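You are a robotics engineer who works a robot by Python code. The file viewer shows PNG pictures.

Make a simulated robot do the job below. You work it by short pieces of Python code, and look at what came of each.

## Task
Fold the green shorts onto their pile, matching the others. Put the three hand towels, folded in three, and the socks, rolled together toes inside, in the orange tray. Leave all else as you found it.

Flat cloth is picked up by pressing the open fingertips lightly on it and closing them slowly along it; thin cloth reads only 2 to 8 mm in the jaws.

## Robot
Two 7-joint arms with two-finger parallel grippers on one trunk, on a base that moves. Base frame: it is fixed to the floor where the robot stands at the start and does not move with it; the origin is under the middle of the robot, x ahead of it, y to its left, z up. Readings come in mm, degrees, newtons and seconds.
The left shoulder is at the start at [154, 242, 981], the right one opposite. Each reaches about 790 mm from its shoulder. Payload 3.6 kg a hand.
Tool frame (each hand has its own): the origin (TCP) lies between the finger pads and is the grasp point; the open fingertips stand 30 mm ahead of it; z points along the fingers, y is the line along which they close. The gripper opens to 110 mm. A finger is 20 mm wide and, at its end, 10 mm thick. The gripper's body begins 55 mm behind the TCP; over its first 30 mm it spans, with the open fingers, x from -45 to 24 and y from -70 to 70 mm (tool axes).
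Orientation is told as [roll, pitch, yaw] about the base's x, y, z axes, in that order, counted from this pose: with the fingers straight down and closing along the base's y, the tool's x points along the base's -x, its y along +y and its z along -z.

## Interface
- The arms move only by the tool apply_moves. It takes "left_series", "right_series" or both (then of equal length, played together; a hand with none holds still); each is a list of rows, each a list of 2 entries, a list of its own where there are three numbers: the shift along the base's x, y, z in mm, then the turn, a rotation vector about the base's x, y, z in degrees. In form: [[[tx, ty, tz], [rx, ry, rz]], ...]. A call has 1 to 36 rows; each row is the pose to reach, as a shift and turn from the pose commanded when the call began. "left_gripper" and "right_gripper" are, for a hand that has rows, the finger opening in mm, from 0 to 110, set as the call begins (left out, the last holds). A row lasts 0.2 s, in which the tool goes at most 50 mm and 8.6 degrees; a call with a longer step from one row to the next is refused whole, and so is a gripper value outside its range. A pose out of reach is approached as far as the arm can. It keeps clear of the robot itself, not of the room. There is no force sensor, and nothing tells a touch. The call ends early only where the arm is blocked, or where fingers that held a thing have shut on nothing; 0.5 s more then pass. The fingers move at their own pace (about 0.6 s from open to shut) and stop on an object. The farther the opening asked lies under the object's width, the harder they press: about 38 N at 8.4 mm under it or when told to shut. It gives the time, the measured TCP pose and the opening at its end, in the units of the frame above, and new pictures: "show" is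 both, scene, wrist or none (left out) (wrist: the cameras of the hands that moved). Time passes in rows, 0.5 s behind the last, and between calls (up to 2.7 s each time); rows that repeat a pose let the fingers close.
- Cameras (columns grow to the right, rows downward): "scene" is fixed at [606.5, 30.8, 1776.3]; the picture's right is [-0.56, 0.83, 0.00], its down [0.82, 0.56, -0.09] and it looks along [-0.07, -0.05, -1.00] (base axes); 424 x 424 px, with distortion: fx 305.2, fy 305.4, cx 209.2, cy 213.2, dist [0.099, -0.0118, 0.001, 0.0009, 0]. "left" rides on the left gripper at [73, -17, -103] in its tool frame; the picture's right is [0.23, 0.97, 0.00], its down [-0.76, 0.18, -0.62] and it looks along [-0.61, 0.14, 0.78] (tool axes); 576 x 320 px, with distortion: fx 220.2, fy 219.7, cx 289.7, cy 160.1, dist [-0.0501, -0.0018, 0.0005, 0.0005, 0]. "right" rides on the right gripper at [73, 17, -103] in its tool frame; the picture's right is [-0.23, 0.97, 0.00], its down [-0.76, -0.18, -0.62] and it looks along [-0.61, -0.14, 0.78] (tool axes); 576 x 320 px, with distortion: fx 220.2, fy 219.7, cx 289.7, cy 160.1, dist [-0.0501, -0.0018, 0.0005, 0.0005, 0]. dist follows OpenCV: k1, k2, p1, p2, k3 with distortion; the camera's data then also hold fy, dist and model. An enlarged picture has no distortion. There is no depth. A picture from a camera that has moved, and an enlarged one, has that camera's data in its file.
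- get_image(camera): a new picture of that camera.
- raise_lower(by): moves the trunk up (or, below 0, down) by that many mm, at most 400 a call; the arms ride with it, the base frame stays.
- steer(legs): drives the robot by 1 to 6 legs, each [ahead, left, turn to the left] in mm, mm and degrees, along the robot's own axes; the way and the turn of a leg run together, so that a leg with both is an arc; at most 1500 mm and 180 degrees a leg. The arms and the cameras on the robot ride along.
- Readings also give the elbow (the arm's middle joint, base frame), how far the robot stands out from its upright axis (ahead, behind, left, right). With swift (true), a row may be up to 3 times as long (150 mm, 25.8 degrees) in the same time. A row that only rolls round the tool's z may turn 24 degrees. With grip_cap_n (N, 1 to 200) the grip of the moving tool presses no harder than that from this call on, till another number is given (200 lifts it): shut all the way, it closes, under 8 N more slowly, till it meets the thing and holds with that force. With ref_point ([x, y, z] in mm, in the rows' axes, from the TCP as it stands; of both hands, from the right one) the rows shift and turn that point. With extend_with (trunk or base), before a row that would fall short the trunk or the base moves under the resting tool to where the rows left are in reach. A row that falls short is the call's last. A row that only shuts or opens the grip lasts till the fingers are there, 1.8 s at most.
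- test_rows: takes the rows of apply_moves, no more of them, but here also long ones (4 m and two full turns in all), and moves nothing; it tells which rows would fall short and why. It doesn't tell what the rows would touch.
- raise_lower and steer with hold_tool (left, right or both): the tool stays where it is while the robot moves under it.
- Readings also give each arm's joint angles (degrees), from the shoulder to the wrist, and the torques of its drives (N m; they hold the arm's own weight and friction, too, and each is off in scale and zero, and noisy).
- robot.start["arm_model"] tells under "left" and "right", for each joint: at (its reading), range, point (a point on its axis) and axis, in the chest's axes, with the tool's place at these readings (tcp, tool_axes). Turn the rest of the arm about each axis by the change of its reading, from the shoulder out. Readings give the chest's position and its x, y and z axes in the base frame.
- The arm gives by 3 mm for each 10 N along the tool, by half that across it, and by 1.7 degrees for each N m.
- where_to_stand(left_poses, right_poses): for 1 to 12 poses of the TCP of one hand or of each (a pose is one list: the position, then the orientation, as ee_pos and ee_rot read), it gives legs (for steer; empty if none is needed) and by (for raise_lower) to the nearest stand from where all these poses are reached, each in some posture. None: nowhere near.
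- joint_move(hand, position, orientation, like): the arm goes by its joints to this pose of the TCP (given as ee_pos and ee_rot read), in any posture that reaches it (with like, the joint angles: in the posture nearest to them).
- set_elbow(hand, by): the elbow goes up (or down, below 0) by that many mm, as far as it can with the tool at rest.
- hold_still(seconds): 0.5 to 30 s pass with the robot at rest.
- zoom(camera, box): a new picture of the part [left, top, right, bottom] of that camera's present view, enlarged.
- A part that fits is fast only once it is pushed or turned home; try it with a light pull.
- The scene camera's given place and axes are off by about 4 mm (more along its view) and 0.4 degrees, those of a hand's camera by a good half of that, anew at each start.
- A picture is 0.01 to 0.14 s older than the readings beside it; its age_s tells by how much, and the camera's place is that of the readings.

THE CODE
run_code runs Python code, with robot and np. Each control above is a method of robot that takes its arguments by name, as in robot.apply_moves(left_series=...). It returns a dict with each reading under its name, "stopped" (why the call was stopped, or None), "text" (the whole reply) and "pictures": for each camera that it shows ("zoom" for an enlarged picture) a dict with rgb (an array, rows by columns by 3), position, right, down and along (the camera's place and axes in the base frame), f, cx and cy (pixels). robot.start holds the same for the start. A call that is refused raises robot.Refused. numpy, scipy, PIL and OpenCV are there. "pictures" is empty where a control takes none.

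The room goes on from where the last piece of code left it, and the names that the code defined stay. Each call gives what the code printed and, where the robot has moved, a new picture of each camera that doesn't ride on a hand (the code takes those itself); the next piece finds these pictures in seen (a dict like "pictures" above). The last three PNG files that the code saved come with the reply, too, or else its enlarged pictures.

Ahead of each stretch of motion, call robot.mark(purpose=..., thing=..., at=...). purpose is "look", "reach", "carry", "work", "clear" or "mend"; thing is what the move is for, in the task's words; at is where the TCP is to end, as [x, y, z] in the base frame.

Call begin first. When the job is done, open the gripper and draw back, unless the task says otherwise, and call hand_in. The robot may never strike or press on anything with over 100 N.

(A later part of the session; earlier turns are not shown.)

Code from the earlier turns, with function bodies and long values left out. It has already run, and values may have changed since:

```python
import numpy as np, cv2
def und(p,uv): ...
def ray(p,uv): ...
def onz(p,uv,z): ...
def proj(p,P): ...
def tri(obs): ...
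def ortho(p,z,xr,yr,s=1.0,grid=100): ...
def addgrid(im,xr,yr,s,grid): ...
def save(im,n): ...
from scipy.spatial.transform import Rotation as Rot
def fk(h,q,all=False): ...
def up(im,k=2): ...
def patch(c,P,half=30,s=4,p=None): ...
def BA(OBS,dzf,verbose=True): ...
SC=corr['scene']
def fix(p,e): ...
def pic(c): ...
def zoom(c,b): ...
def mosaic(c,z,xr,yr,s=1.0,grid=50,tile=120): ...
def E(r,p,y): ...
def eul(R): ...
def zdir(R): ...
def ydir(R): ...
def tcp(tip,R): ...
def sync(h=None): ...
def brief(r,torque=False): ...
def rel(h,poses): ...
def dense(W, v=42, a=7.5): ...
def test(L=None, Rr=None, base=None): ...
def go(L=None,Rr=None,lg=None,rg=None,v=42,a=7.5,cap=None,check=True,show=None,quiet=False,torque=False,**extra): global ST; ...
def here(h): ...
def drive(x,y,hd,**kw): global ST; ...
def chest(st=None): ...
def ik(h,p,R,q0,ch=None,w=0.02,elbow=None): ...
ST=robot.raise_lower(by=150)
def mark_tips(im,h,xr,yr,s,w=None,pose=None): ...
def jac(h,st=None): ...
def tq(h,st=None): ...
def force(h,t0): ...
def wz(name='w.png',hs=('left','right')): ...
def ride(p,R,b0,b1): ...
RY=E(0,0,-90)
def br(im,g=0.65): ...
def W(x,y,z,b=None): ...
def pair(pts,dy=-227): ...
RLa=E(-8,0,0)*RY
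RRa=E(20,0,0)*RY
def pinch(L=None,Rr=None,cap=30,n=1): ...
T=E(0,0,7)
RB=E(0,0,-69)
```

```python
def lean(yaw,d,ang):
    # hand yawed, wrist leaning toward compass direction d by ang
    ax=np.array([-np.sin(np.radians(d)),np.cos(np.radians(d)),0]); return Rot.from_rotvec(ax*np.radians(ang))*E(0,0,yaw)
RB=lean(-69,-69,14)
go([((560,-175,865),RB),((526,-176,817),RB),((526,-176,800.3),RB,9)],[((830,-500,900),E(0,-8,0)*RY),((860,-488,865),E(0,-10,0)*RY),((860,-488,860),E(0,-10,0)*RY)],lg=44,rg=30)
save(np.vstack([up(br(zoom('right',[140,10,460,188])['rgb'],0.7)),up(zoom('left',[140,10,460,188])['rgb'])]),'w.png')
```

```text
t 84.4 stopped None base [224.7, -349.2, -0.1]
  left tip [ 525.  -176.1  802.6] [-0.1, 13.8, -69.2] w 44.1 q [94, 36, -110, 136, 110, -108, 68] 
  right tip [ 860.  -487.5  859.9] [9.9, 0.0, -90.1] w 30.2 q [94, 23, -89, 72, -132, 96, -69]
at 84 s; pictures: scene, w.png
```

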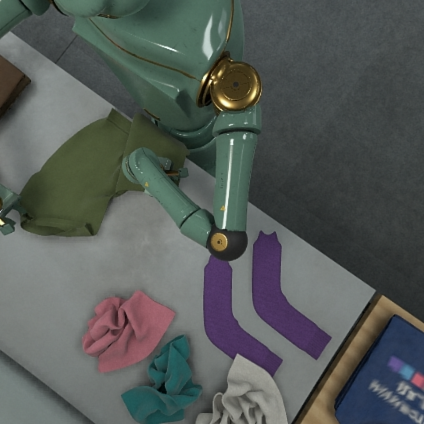

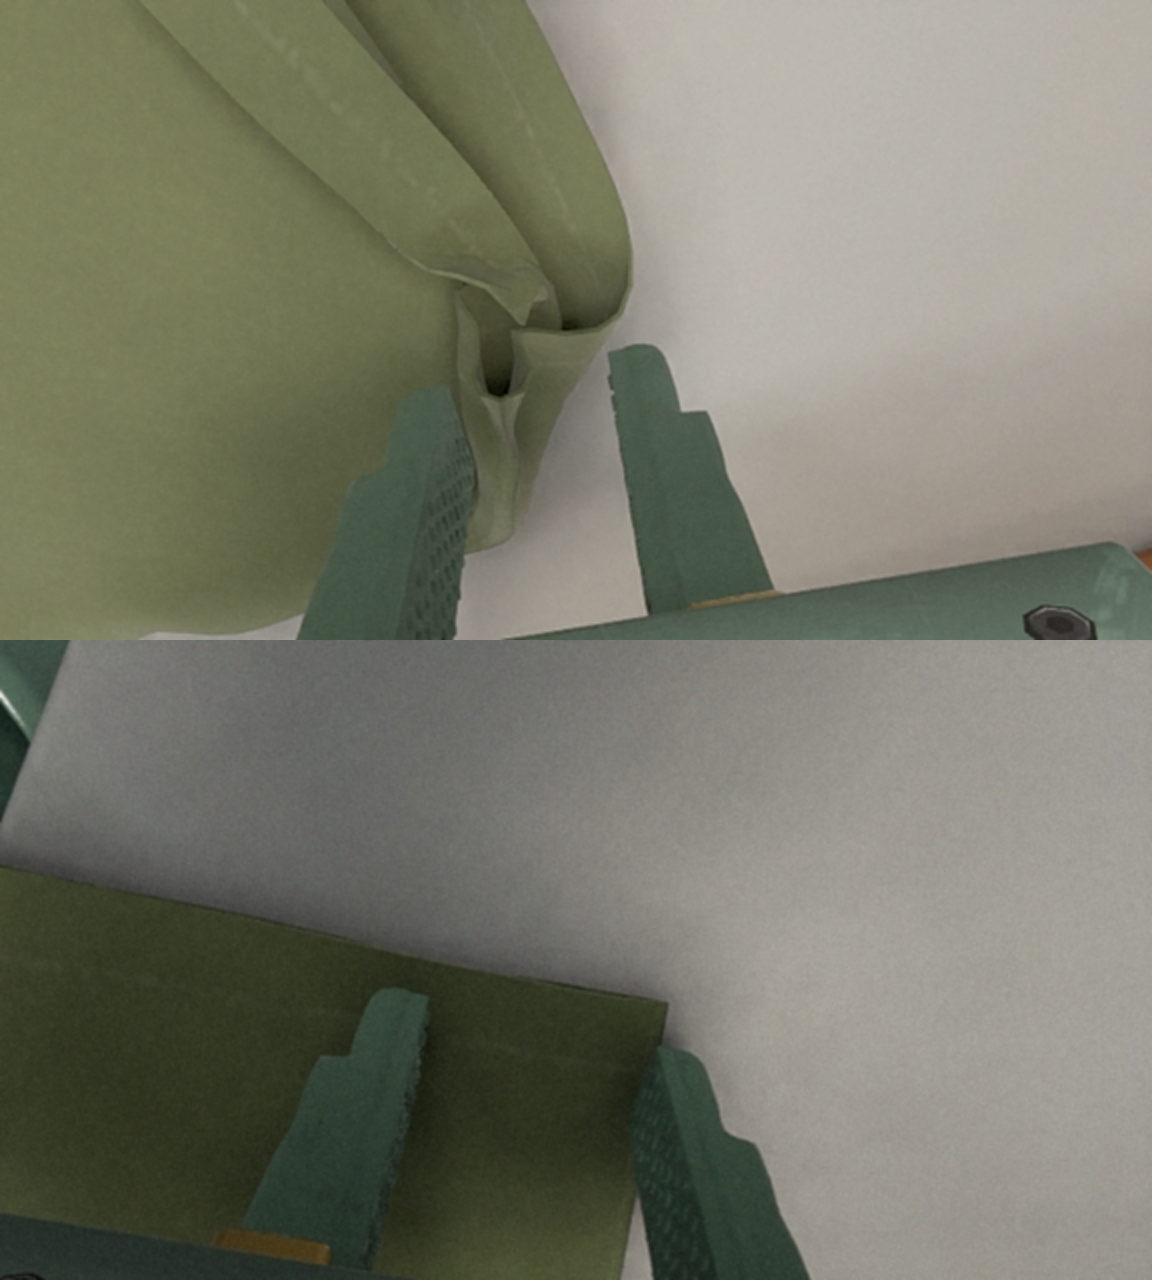

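```python
zr=zoom('right',[140,10,460,188]); ps=pic('scene')
def sray(P,z): return (ps,proj(ps,[[P[0],P[1],z]])[0])
for uv,P in(((500,397),(870,-508)),((458,290),(856,-473)),((515,335),(869,-489)),((628,280),(897,-494)),((510,540),(845,-553))):
    print(tri([(zr,(uv[0]/2,uv[1]/2)),sray(P,806)]))
```

```text
(array([ 853.9, -476.6,  865. ]), array([1.1, 1.1]))
(array([ 852.7, -470.6,  814.6]), array([2.3, 2.3]))
(array([ 862.3, -479.9,  827.5]), array([2.4, 2.4]))
(array([ 882.8, -467.1,  855.4]), array([0.6, 0.6]))
(array([ 844.2, -550.8,  810.4]), array([0.4, 0.4]))
at 84 s; pictures: 350_zoom.png
```

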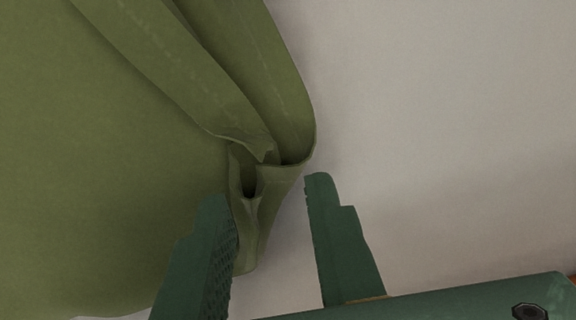

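```python
RC=E(0,-4,0)*RY
go(None,[((860,-510,830),RC),((860,-510,804),RC,14)],rg=36,quiet=True)
pinch(((524,-177,800.3),RB),((860,-510,804),RC))
wz()
```

```text
t 86.5 stopped None base [224.7, -349.2, -0.1]
  left tip [ 523.3 -177.6  802.8] [-0.1, 13.8, -69.2] w 30.2 q [94, 36, -110, 136, 110, -108, 68] 
  right tip [ 859.5 -509.2  803.9] [4.0, 0.0, -90.1] w 23.5 q [89, 21, -90, 62, -128, 93, -76] 
t 87.2 stopped None base [224.7, -349.2, -0.1]
  left tip [ 524.2 -177.   802.7] [-0.1, 14.0, -69.2] w 6.6 q [94, 36, -110, 136, 110, -108, 68] 
  right tip [ 860.  -509.8  804.7] [4.0, 0.0, -90.1] w 2.5 q [90, 21, -90, 61, -128, 94, -76]
at 88 s; pictures: scene, w.png
```

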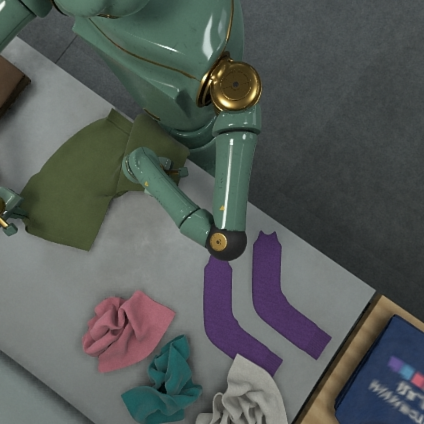

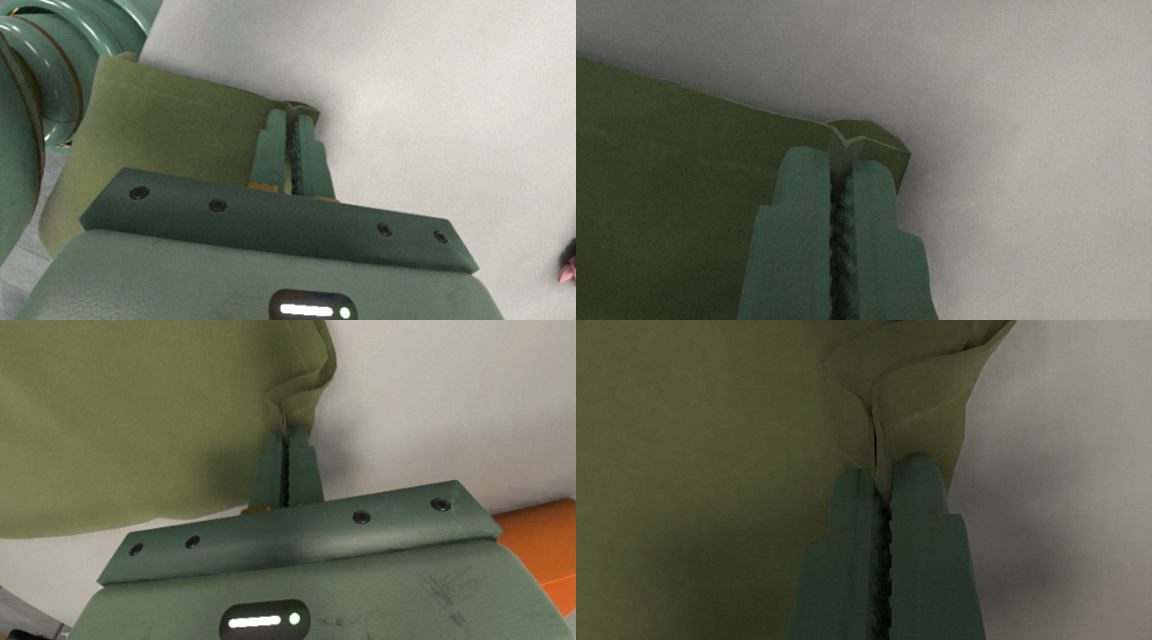

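```python
Lw=[((545,-160,822),lean(-72,-69,12)),((610,-125,835),lean(-88,-69,6)),((690,-105,835),E(0,0,-108)),((775,-115,828),E(0,0,-130)),((840,-150,812),E(0,0,-148))]
Rw=[((866,-520,822),E(0,-5,0)*E(0,0,-98)),((880,-555,822),E(0,-8,0)*E(0,0,-115)),((888,-585,818),E(0,-10,0)*E(0,0,-130)),((890,-596,815),E(0,-10,0)*E(0,0,-140)),((890,-598,812),E(0,-10,0)*E(0,0,-145))]
go(Lw,Rw,v=30)
wz()
save(mosaic('scene',802,(350,980),(-700,150),1.5,50,tile=130),'b.png')
```

```text
t 91.2 stopped None base [224.7, -349.2, -0.1]
  left tip [ 840.  -150.4  812.2] [0.2, 0.1, -147.8] w 2.2 q [85, 27, -81, 66, 109, -104, -77] 
  right tip [ 889.7 -597.6  812.3] [5.8, 7.9, -144.7] w 2.5 q [85, 29, -79, 61, -137, 92, -31]
at 92 s; pictures: scene, w.png, b.png
```

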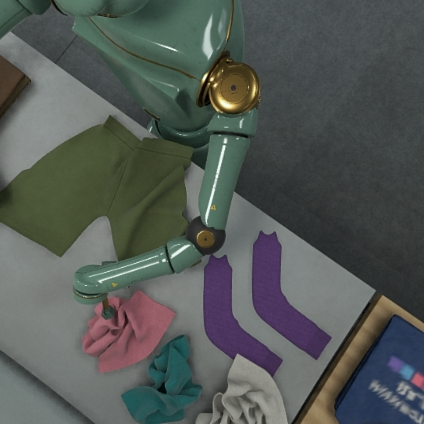

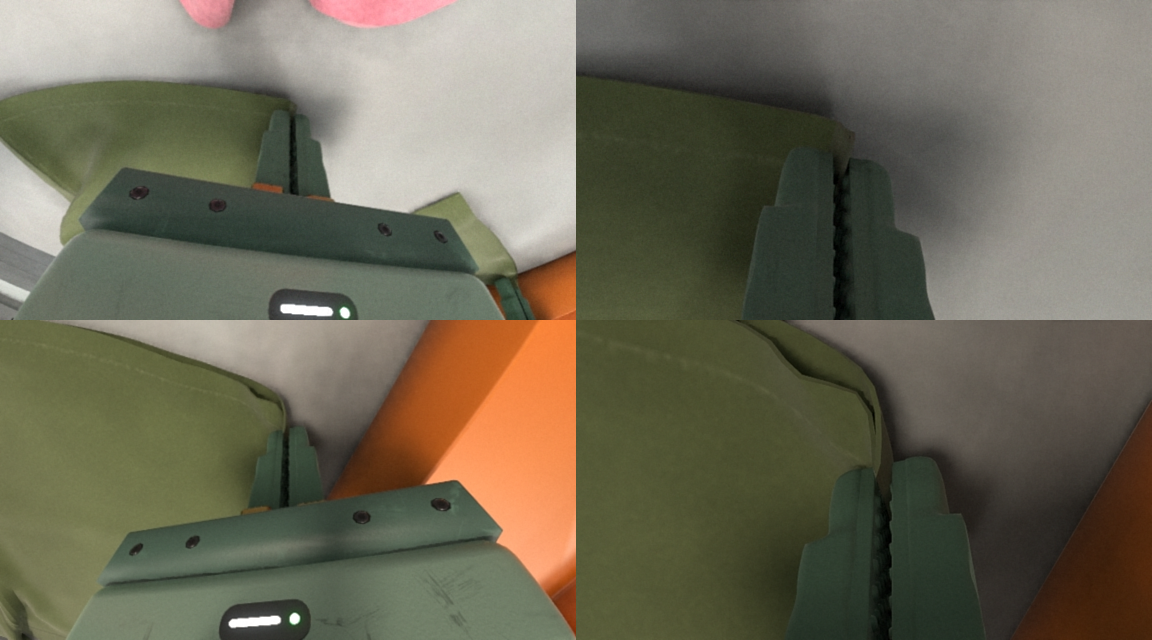

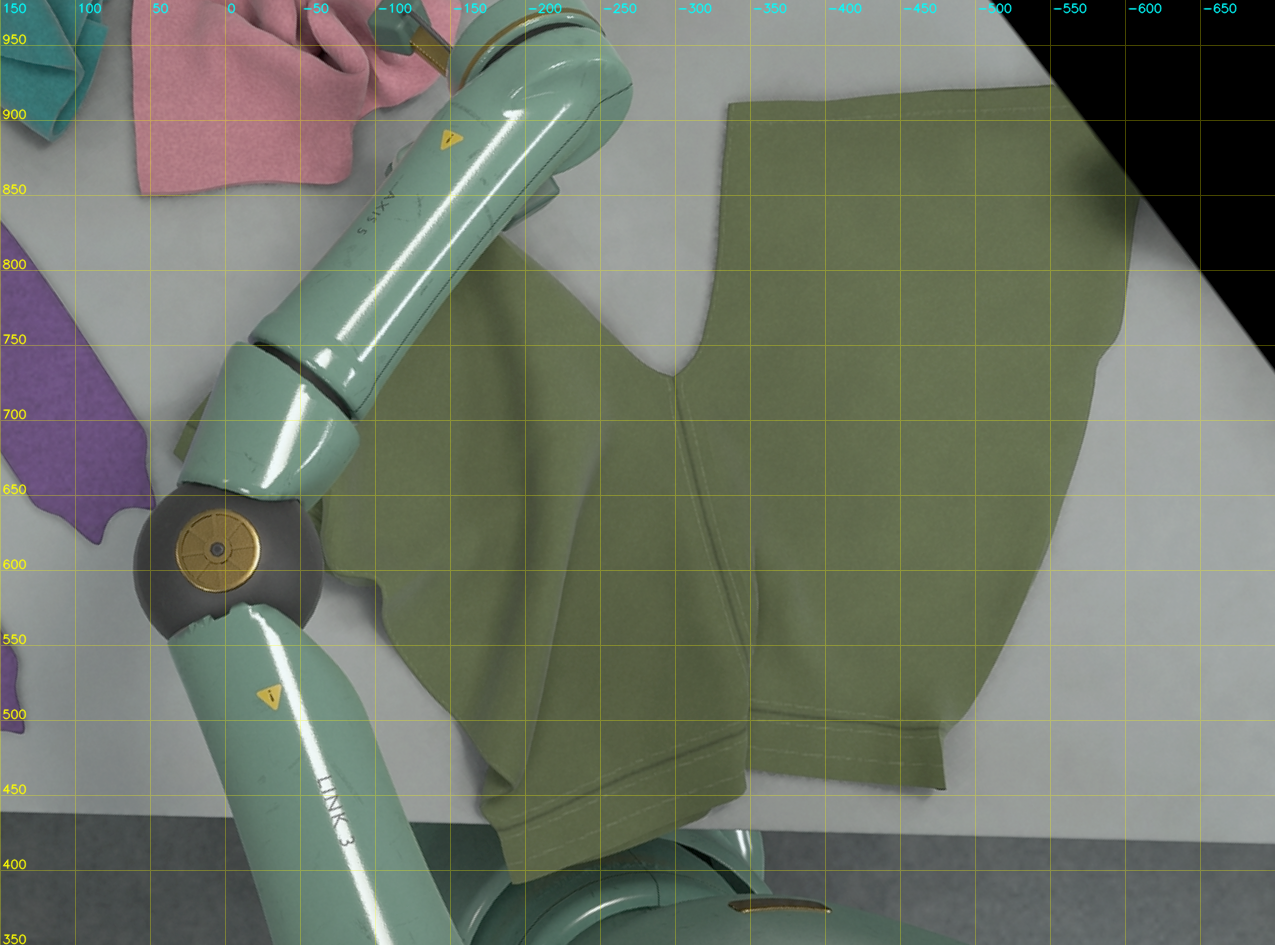

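```python
RL2=E(0,-10,0)*E(0,0,-160)
go([((888,-198,810),RL2,20)],[((893,-604,809),E(0,-10,0)*E(0,0,-145))],quiet=True)
go([((890,-200,818),RL2,8),((870,-185,890),RL2),((760,40,960),E(0,0,-130))],[((893,-604,818),E(0,-10,0)*E(0,0,-145),8),((880,-590,900),E(0,-10,0)*E(0,0,-145)),((650,-600,990),E(0,0,-160))],lg=44,rg=44)
save(mosaic('scene',802,(350,980),(-700,150),1.5,50,tile=130),'b.png')
wz()
```

```text
t 96.3 stopped None base [224.7, -349.2, -0.1]
  left tip [759.8  40.5 961.4] [0.1, 0.0, -130.0] w 43.7 q [102, 60, -82, 89, 132, -122, -60] 
  right tip [ 650.5 -599.8  989.8] [0.1, 0.0, -160.1] w 44.2 q [100, 58, -74, 122, -129, 130, -2]
at 96 s; pictures: scene, b.png, w.png
```

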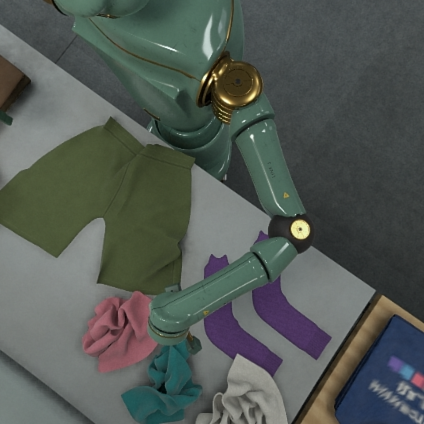

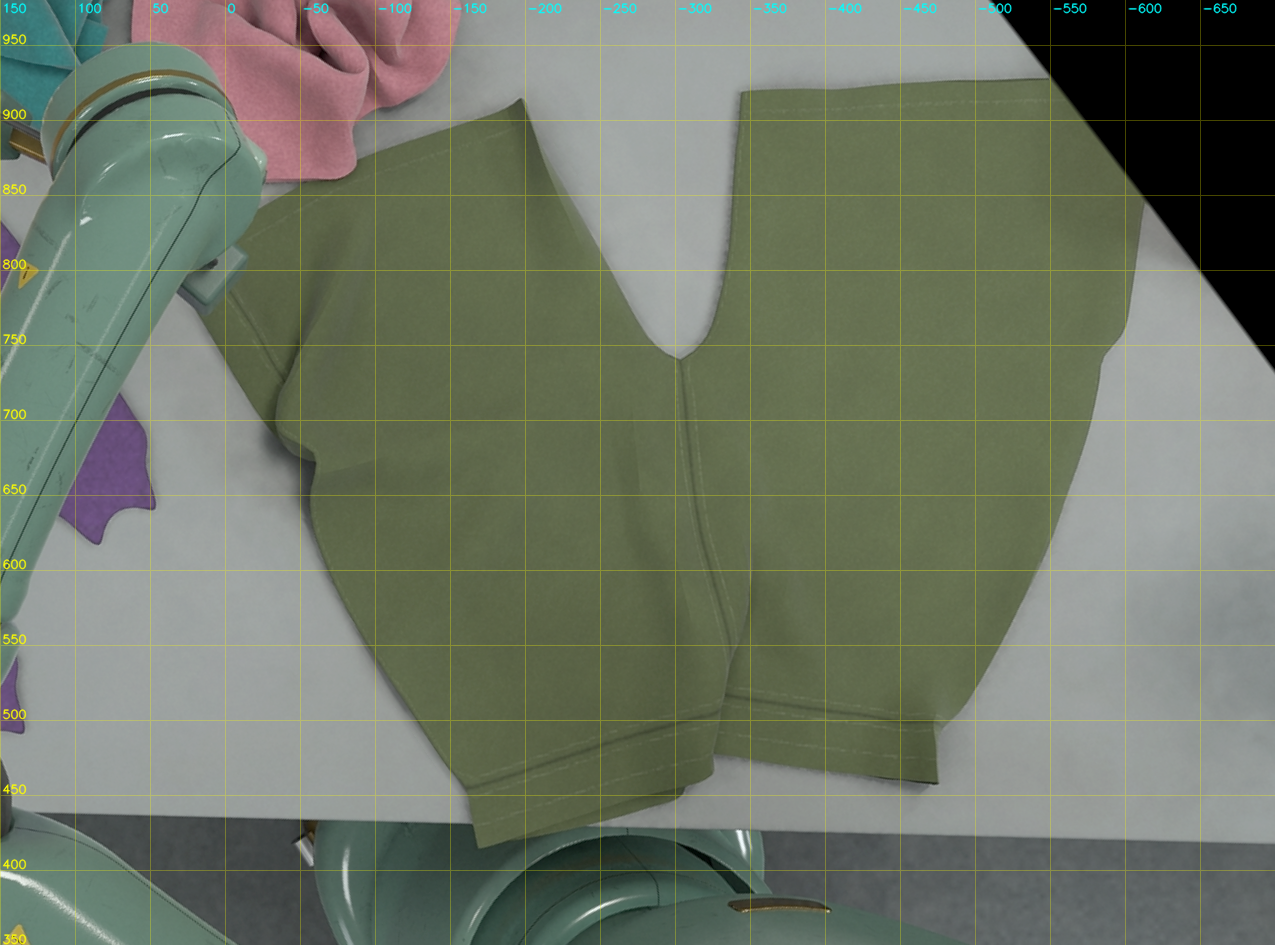

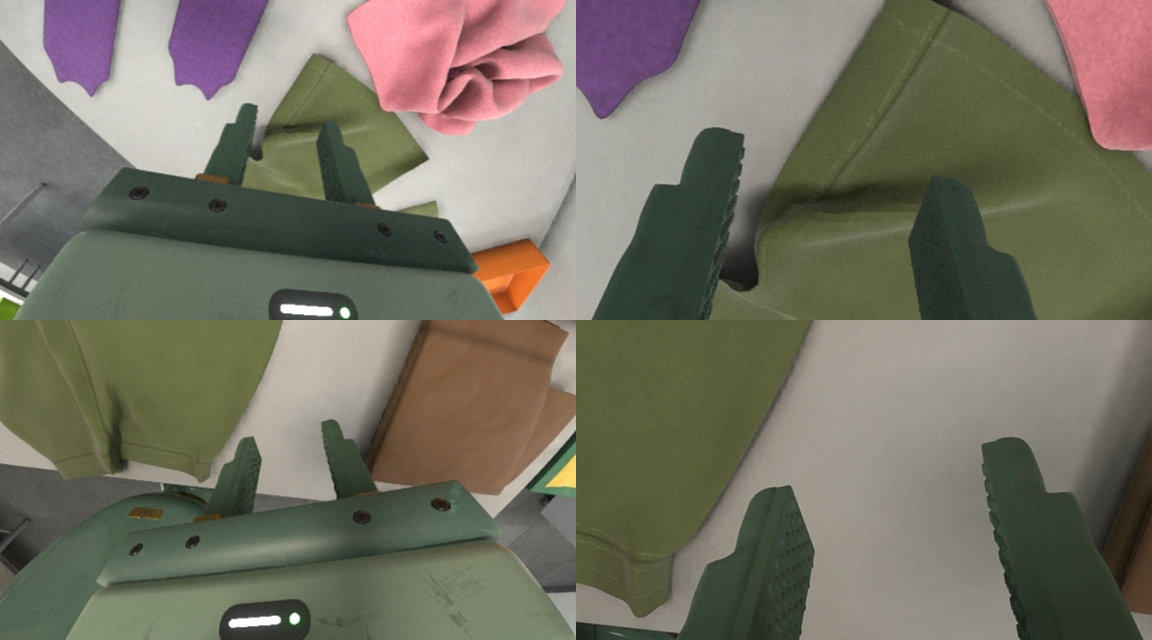

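```python
PILE1=zoom('right',[340,0,576,190])
save(mosaic('left',800,(720,900),(-100,100),4,20,tile=200),'a.png')
save(ortho(PILE1,820,(440,820),(-1100,-700),2,20),'b.png')
b0=(150,-270,30); b1=(170,-470,25)
L=[((450,-194,860),lean(-165,15,10)),((450,-194,801),lean(-165,15,10)),((465,-200,860),lean(-170,10,12))]
Rr=[((795,5,860),lean(-145,-145,17)),((795,5,801),lean(-145,-145,17)),((850,-160,940),lean(-160,-150,15))]
L2=ride(*L[-1],b0,b1); R2=ride(*Rr[-1],b0,b1); print(L2[0],R2[0])
print(test(L+[L2,((480,-425,812),lean(-188,-8,12))],Rr+[R2,((912,-592,812),lean(-180,-180,8))],[b0]*3+[b1]*2))
```

```text
[ 489.90223189 -427.7204301   860.        ] [ 876.92342037 -421.42760313  940.        ]
every row is in reach
at 96 s; pictures: scene, a.png, b.png
```

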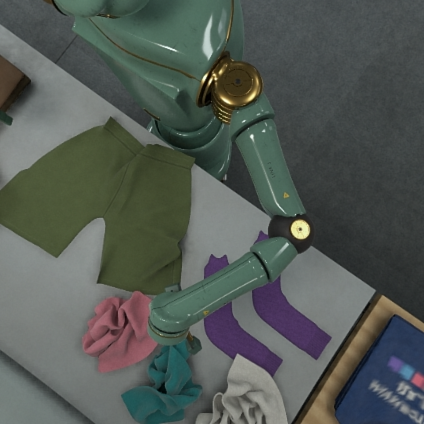

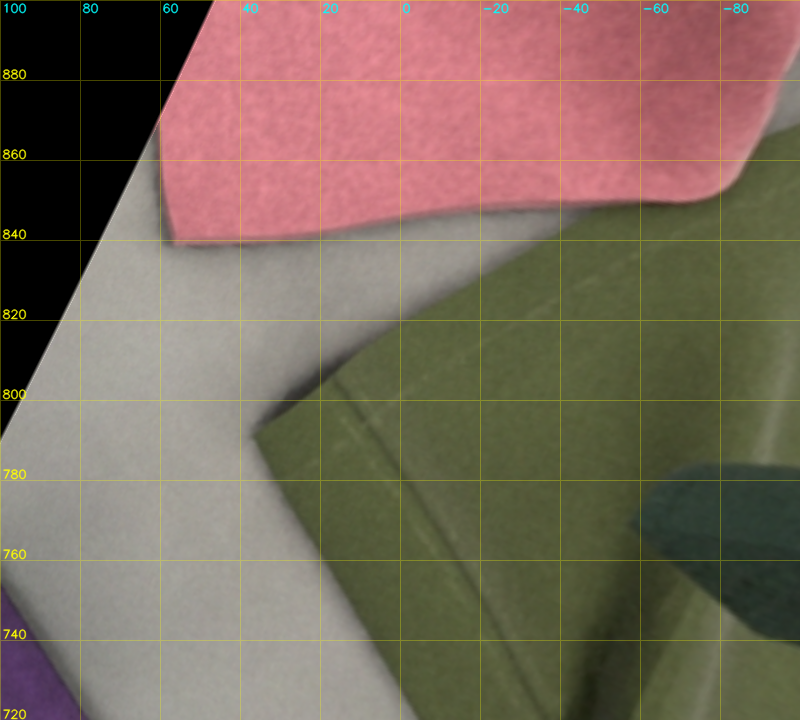

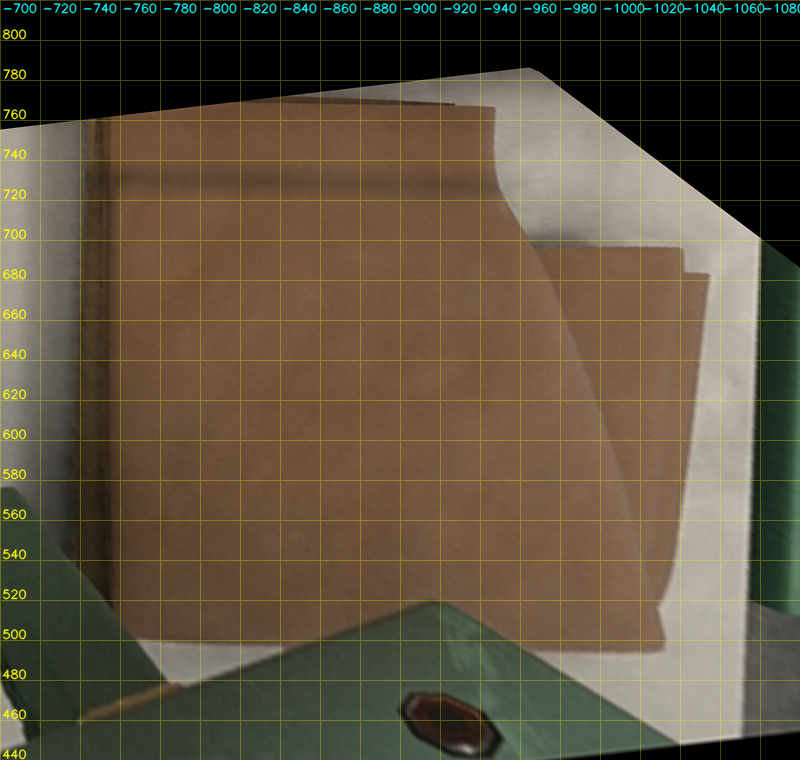

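```python
SC=SC+np.array([-6,0,0,0,0,0])
robot.mark(purpose='reach',thing='green shorts',at=[447,-196,832])
drive(150,-270,30)
RLw=lean(-165,15,8); RRh=lean(-147,-147,17)
go([((470,-150,900),lean(-160,15,8)),((446,-194,835),RLw)],[((760,-130,930),lean(-145,-145,12)),((793,4,840),RRh)])
a=mark_tips(mosaic('left',800,(390,510),(-260,-120),4,20,tile=200),'left',(390,510),(-260,-120),4)
b=mark_tips(mosaic('right',800,(740,860),(-70,70),4,20,tile=200),'right',(740,860),(-70,70),4)
save(np.hstack([a,b]),'a.png')
```

```text
t 98.5 stopped None base [154.6, -272.0, 30.1]
  left tip [416.8 335.  961.4] [0.1, 0.0, -99.9] w 43.7 q [102, 60, -82, 89, 132, -122, -60] 
  right tip [ 643.3 -273.6  989.9] [0.1, 0.0, -130.0] w 44.2 q [100, 58, -74, 122, -129, 130, -2] 
t 102.1 stopped None base [154.6, -272.0, 30.1]
  left tip [ 445.4 -194.5  835.1] [-0.1, -8.2, -165.1] w 43.7 q [86, -4, -93, 105, 119, -112, -50] 
  right tip [792.6   2.8 839.8] [0.2, 16.7, -146.9] w 44.2 q [88, 8, -80, 51, -143, 90, 14]
at 102 s; pictures: scene, a.png
```

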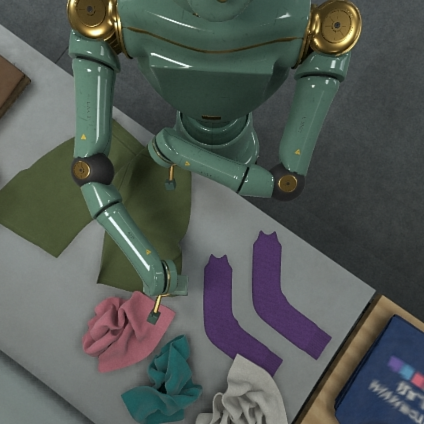

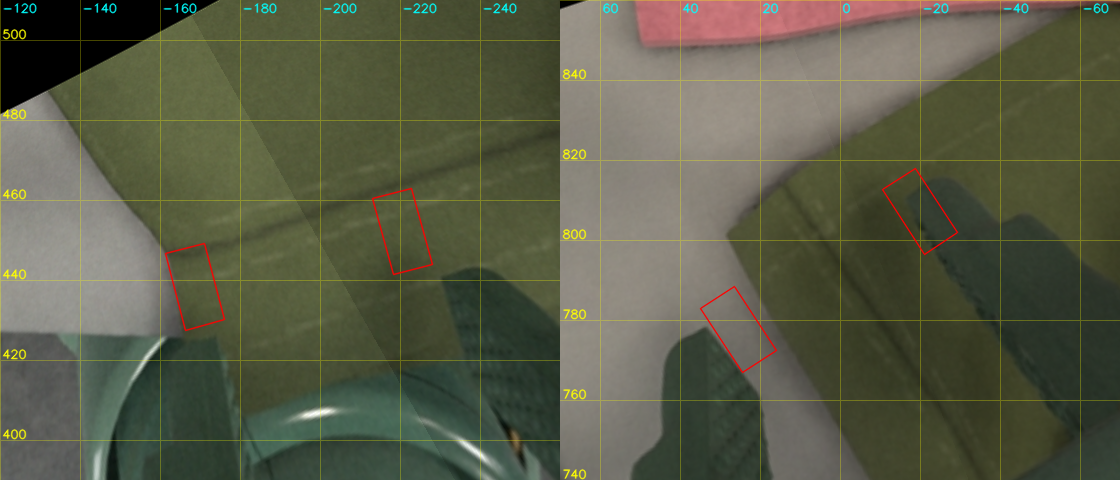

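```python
pl_=((446,-195,799.5),RLw); pr_=((798,-7,799.5),RRh)
go([((446,-195,812),RLw),pl_+(7,)],[((798,-7,812),RRh),pr_+(7,)])
robot.mark(purpose='work',thing='green shorts',at=[476,-425,842])
pinch(pl_,pr_)
go([((450,-197,830),RLw,20),((462,-203,860),lean(-170,10,12))],[((802,-30,850),RRh,25),((846,-160,940),lean(-160,-150,15))],v=34)
wz()
```

```text
t 103.1 stopped None base [154.6, -272.0, 30.1]
  left tip [ 446.  -195.8  802. ] [0.0, -8.0, -165.0] w 43.5 q [81, -4, -95, 102, 113, -110, -53] 
  right tip [798.1  -7.2 800.2] [0.2, 16.9, -146.8] w 44.2 q [84, 9, -80, 49, -143, 84, 15] 
t 106.5 stopped None base [154.6, -272.0, 30.1]
  left tip [ 446.4 -195.7  802.7] [-0.1, -8.0, -165.1] w 9.1 q [82, -4, -95, 102, 114, -110, -53] 
  right tip [798.4  -7.7 799.9] [0.3, 17.1, -146.7] w 12.3 q [84, 9, -80, 49, -143, 84, 15] 
t 107.2 stopped None base [154.6, -272.0, 30.1]
  left tip [ 446.4 -196.   803.1] [0.2, -8.0, -165.2] w 5.0 q [81, -4, -95, 103, 113, -110, -53] 
  right tip [798.3  -7.8 799.8] [-0.2, 17.1, -146.9] w 9.9 q [84, 9, -80, 50, -143, 84, 15] 
t 109.4 stopped None base [154.6, -272.0, 30.1]
  left tip [ 462.1 -203.1  860. ] [0.2, -12.1, -169.9] w 5.0 q [88, -7, -90, 97, 128, -115, -57] 
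  right tip [ 846.4 -160.4  938.9] [-2.9, 14.6, -160.3] w 9.8 q [97, 37, -79, 76, -137, 103, 16]
at 110 s; pictures: scene, w.png
```

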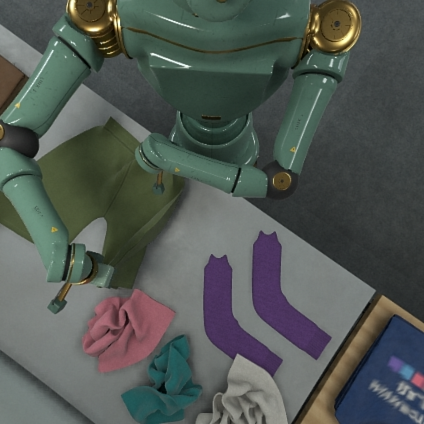

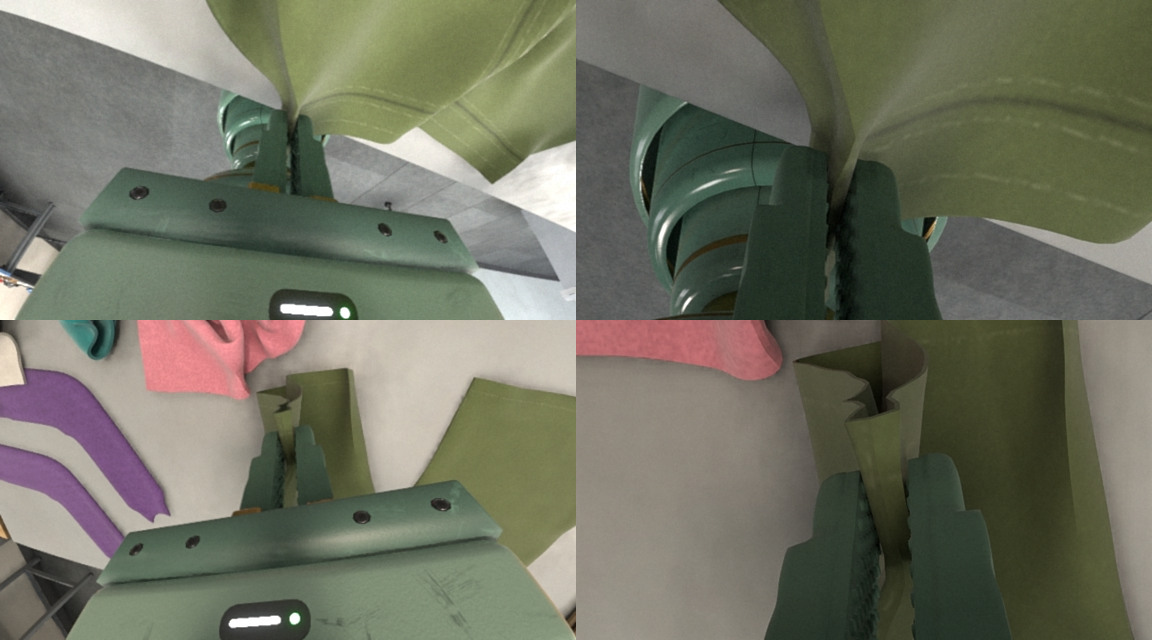

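```python
drive(172,-455,25)
go([((478,-412,850),lean(-180,0,12))],[((895,-520,900),lean(-175,-175,10))],v=30)
a=mosaic('left',802,(400,620),(-660,-220),2.5,20,tile=200)
b=mosaic('right',802,(760,980),(-660,-220),2.5,20,tile=200)
save(np.vstack([b,a]),'a.png')
save(mosaic('scene',802,(350,980),(-700,-100),1.4,50,tile=130),'b.png')
```

```text
t 113.2 stopped None base [169.0, -454.4, 25.2]
  left tip [ 483.5 -412.2  860. ] [0.2, -12.1, -174.9] w 5.0 q [88, -7, -90, 97, 128, -115, -57] 
  right tip [ 870.3 -403.   939. ] [-2.4, 14.8, -165.2] w 9.8 q [97, 37, -79, 76, -137, 103, 16] 
t 114.9 stopped None base [169.0, -454.5, 25.2]
  left tip [ 478.5 -412.7  850.5] [0.0, -12.0, -179.9] w 5.0 q [87, -7, -91, 98, 127, -116, -60] 
  right tip [ 894.5 -520.9  900. ] [-0.1, 9.7, -175.1] w 9.8 q [94, 48, -80, 73, -135, 103, 13]
at 116 s; pictures: scene, a.png, b.png
```

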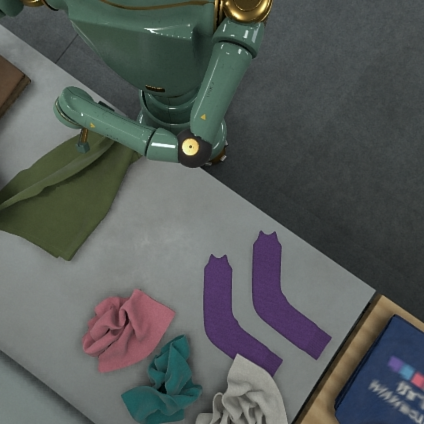

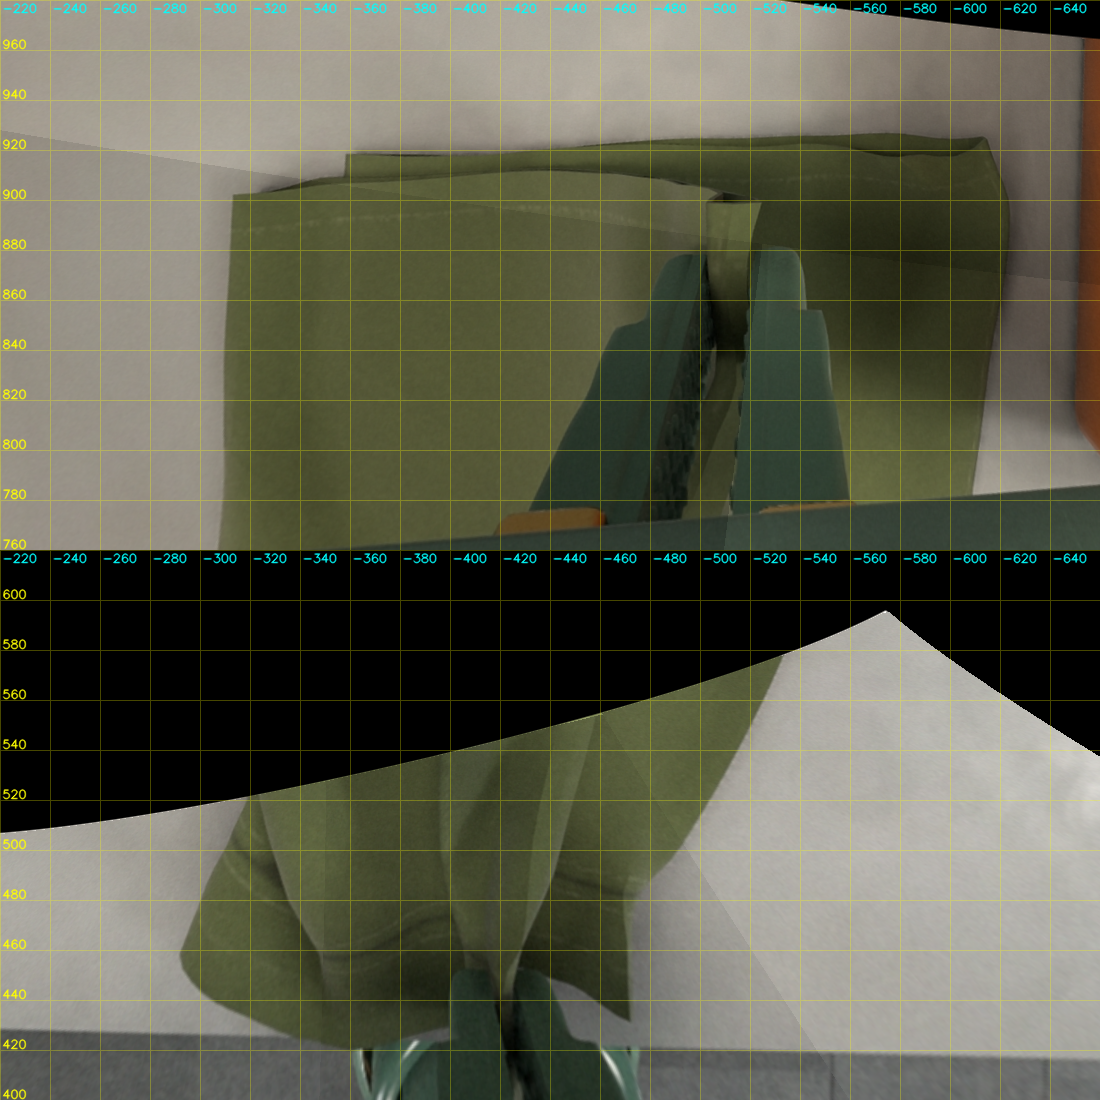

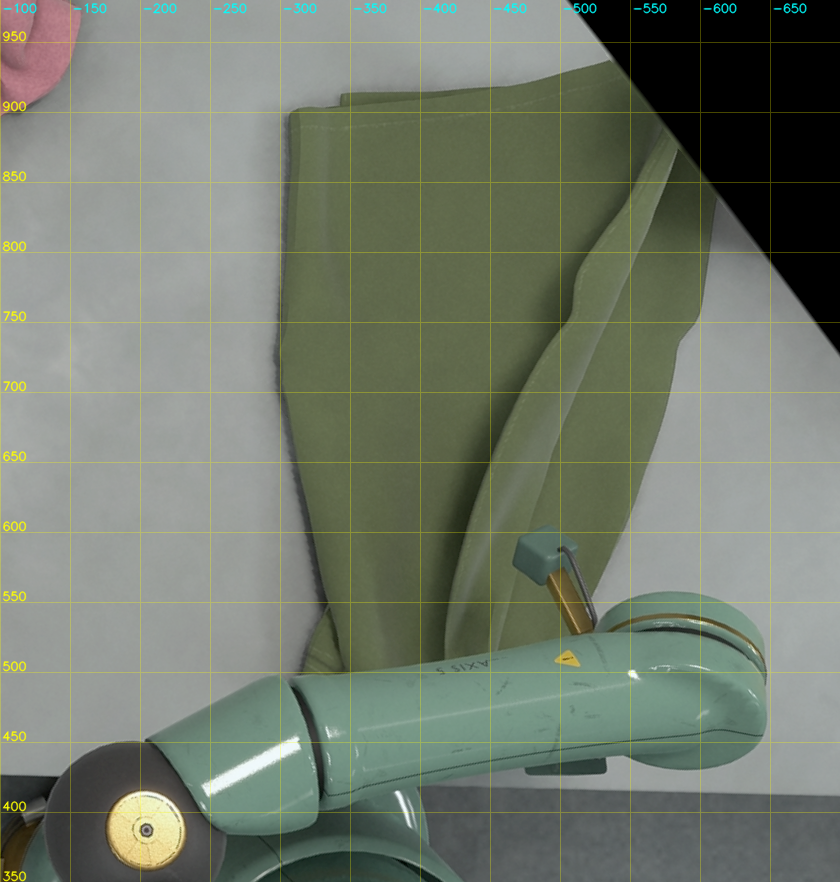

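```python
go([((474,-424,830),lean(-185,-5,12)),((472,-428,813),E(10,0,0)*lean(-188,-8,12))],[((902,-575,850),lean(-180,-180,8)),((903,-594,812),E(8,0,0)*lean(-180,-180,8))],v=24)
robot.mark(purpose='clear',thing='green shorts',at=[480,-430,880])
go([((472,-430,818),E(8,0,0)*lean(-188,-8,12),6),((490,-425,875),lean(-185,-5,12))],[((903,-594,818),E(6,0,0)*lean(-180,-180,8),6),((880,-580,880),lean(-180,-180,6))],lg=60,rg=44)
wz()
save(mosaic('scene',802,(350,980),(-700,-100),1.4,50,tile=130),'b.png')
```

```text
t 117.3 stopped None base [169.0, -454.5, 25.2]
  left tip [ 473.3 -429.5  815.2] [-10.1, -12.6, 173.9] w 5.0 q [87, -18, -99, 88, 128, -121, -63] 
  right tip [ 902.3 -595.2  812.2] [-8.1, 7.7, 178.7] w 9.7 q [78, 55, -73, 68, -125, 86, 12] 
t 118.9 stopped None base [169.0, -454.5, 25.2]
  left tip [ 489.9 -426.2  875.2] [-0.2, -11.9, 175.2] w 60.1 q [91, -11, -90, 93, 132, -119, -64] 
  right tip [ 879.8 -581.4  880.3] [0.0, 6.0, 179.8] w 43.5 q [90, 55, -79, 76, -133, 104, 14]
at 119 s; pictures: scene, w.png, b.png
```

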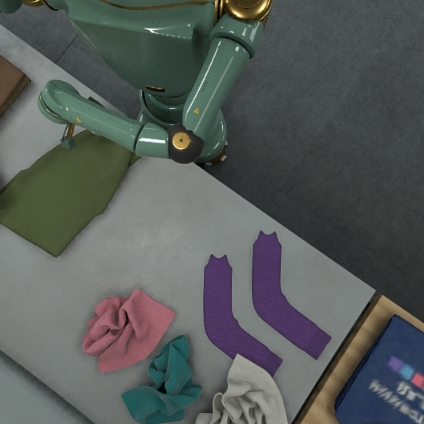

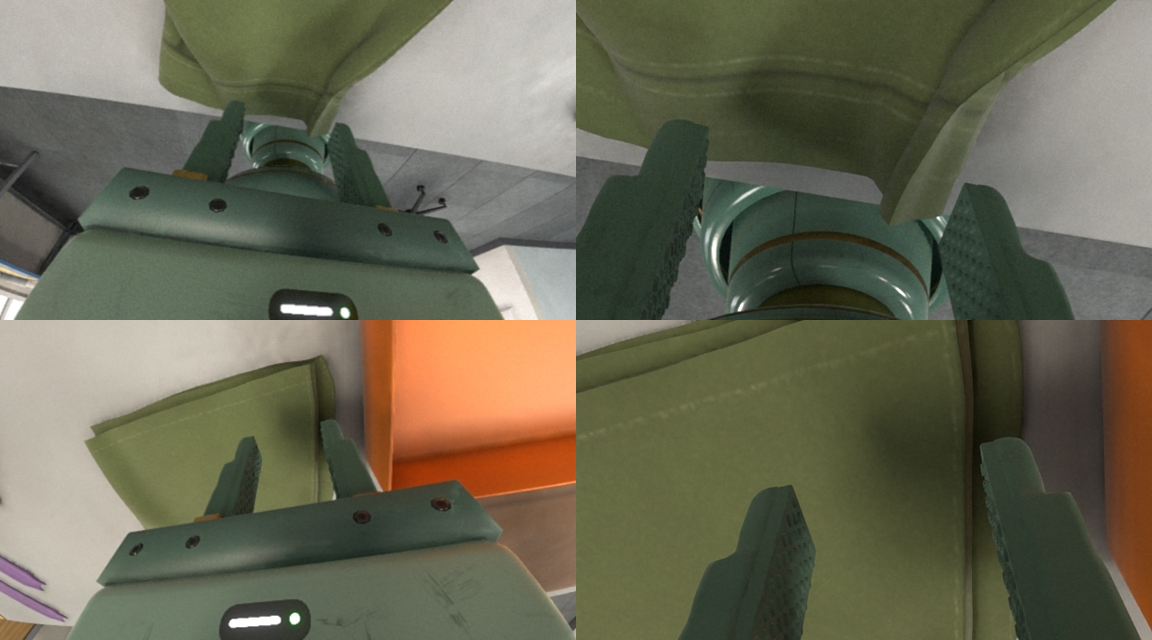

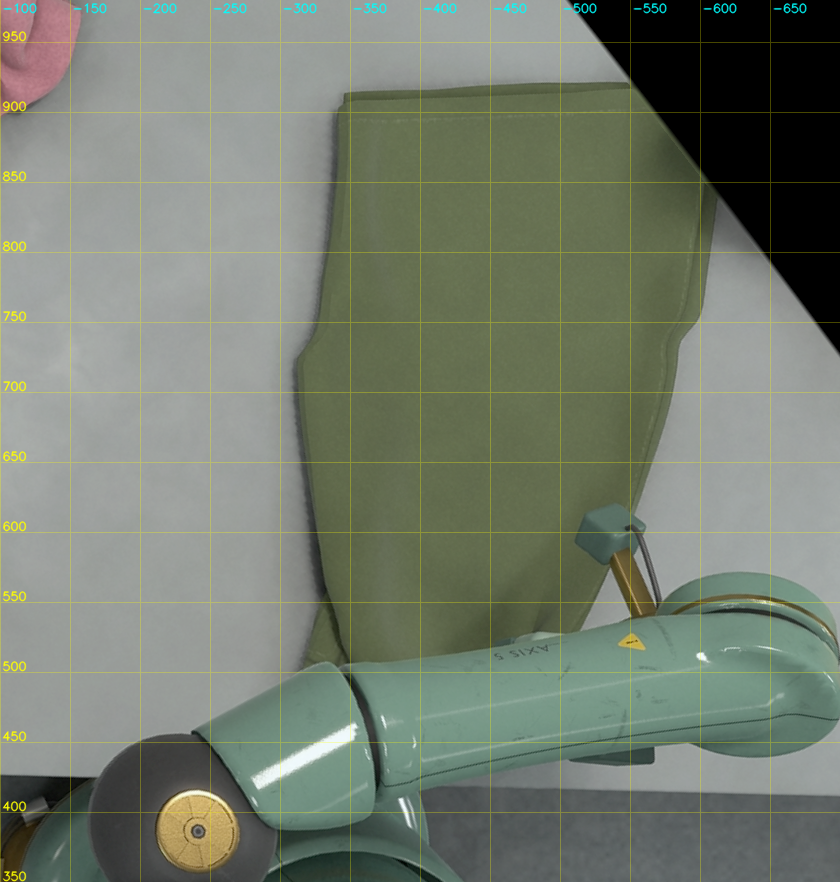

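```python
a=mosaic('left',806,(400,600),(-560,-260),4,20,tile=200)
save(br(a,0.75),'a.png')
save(up(br(zoom('left',[140,0,380,134])['rgb'],0.7)),'z0.png')
save(up(br(zoom('scene',[95,115,165,185])['rgb'],0.6)),'z1.png')
```

```text
at 119 s; pictures: a.png, z0.png, z1.png
```

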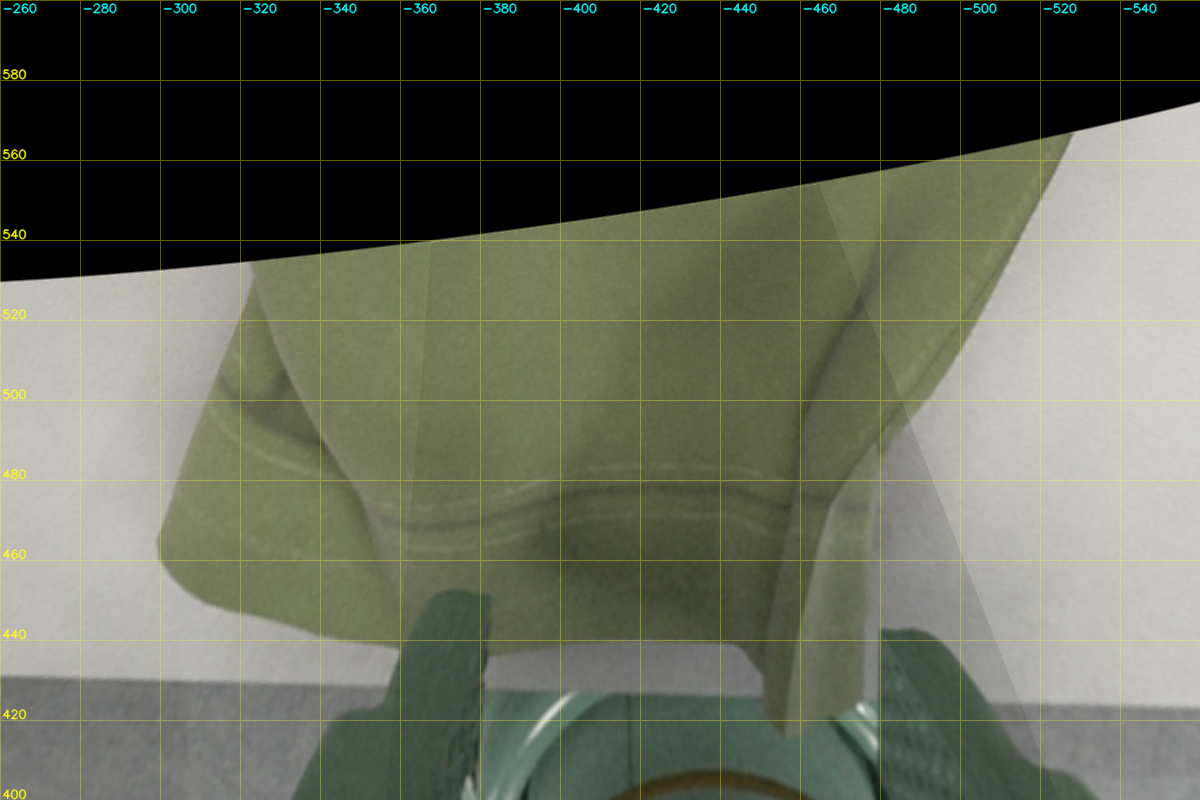

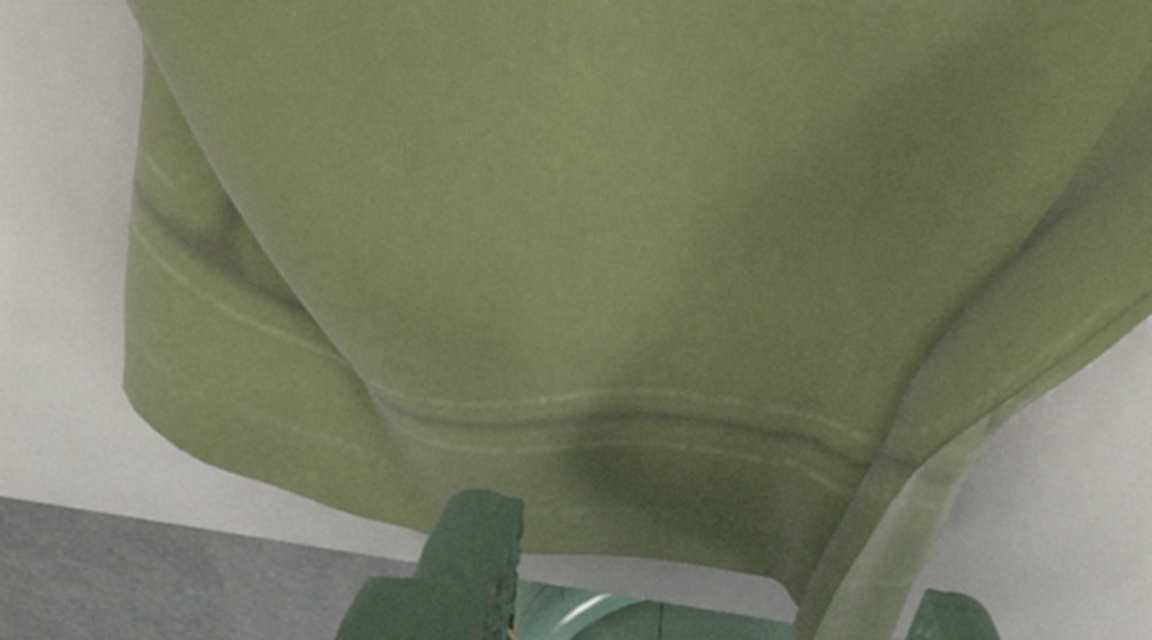

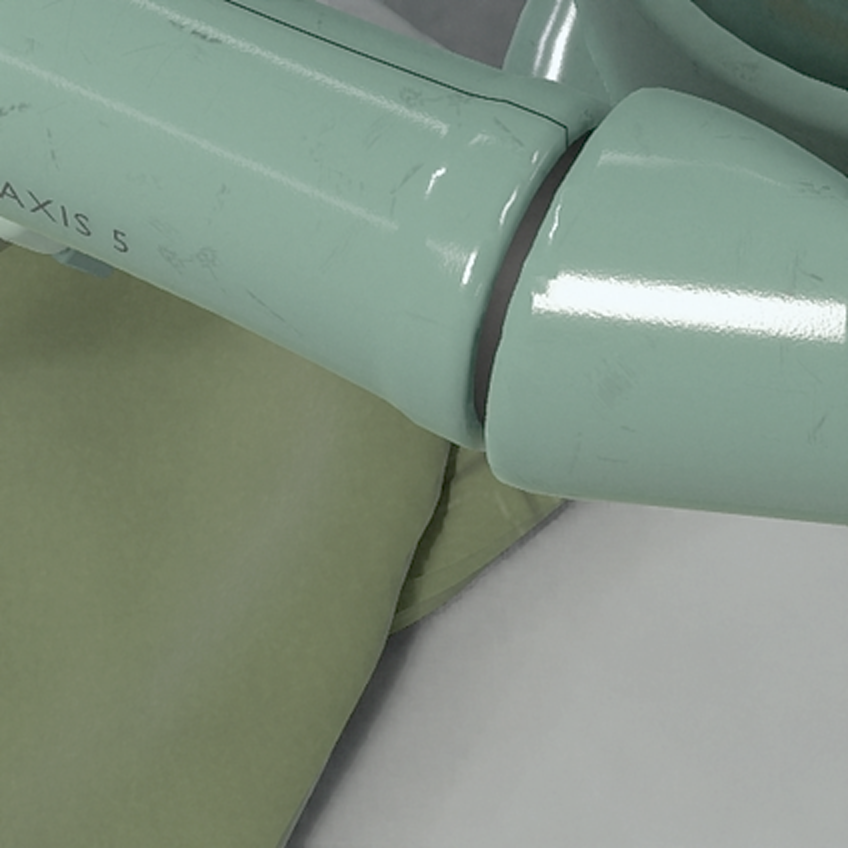

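```python
robot.mark(purpose='work',thing='green shorts',at=[468,-322,832])
hd=ST['robot x, y, heading'][2]
go([(W(340,20,905),lean(hd-185,hd,8))],[(W(470,-230,960),E(0,0,hd-225))],lg=38,rg=20,quiet=True)
drive(105,-395,0)
RS=E(0,0,-188)
go([((468,-326,850),RS)],[((520,-560,930),E(0,0,-255))])
a=mark_tips(mosaic('left',808,(400,580),(-560,-260),4,20,tile=200),'left',(400,580),(-560,-260),4)
save(br(a,0.75),'a.png')
```

```text
t 122.9 stopped None base [104.6, -392.4, 0.0]
  left tip [ 444.3 -375.2  905.3] [0.6, -8.1, 174.7] w 37.9 q [96, 17, -87, 118, 131, -112, -47] 
  right tip [ 573.9 -625.3  961.2] [0.0, 0.0, 135.0] w 19.7 q [95, 50, -74, 112, -135, 128, 61] 
t 124.7 stopped None base [104.6, -392.4, 0.0]
  left tip [ 468.8 -327.2  849.7] [0.2, -0.1, 172.0] w 37.9 q [87, 27, -89, 125, 113, -113, -54] 
  right tip [ 521.1 -561.4  929.3] [0.1, 0.1, 104.9] w 19.7 q [85, 43, -69, 124, -143, 133, 105]
at 125 s; pictures: scene, a.png
```

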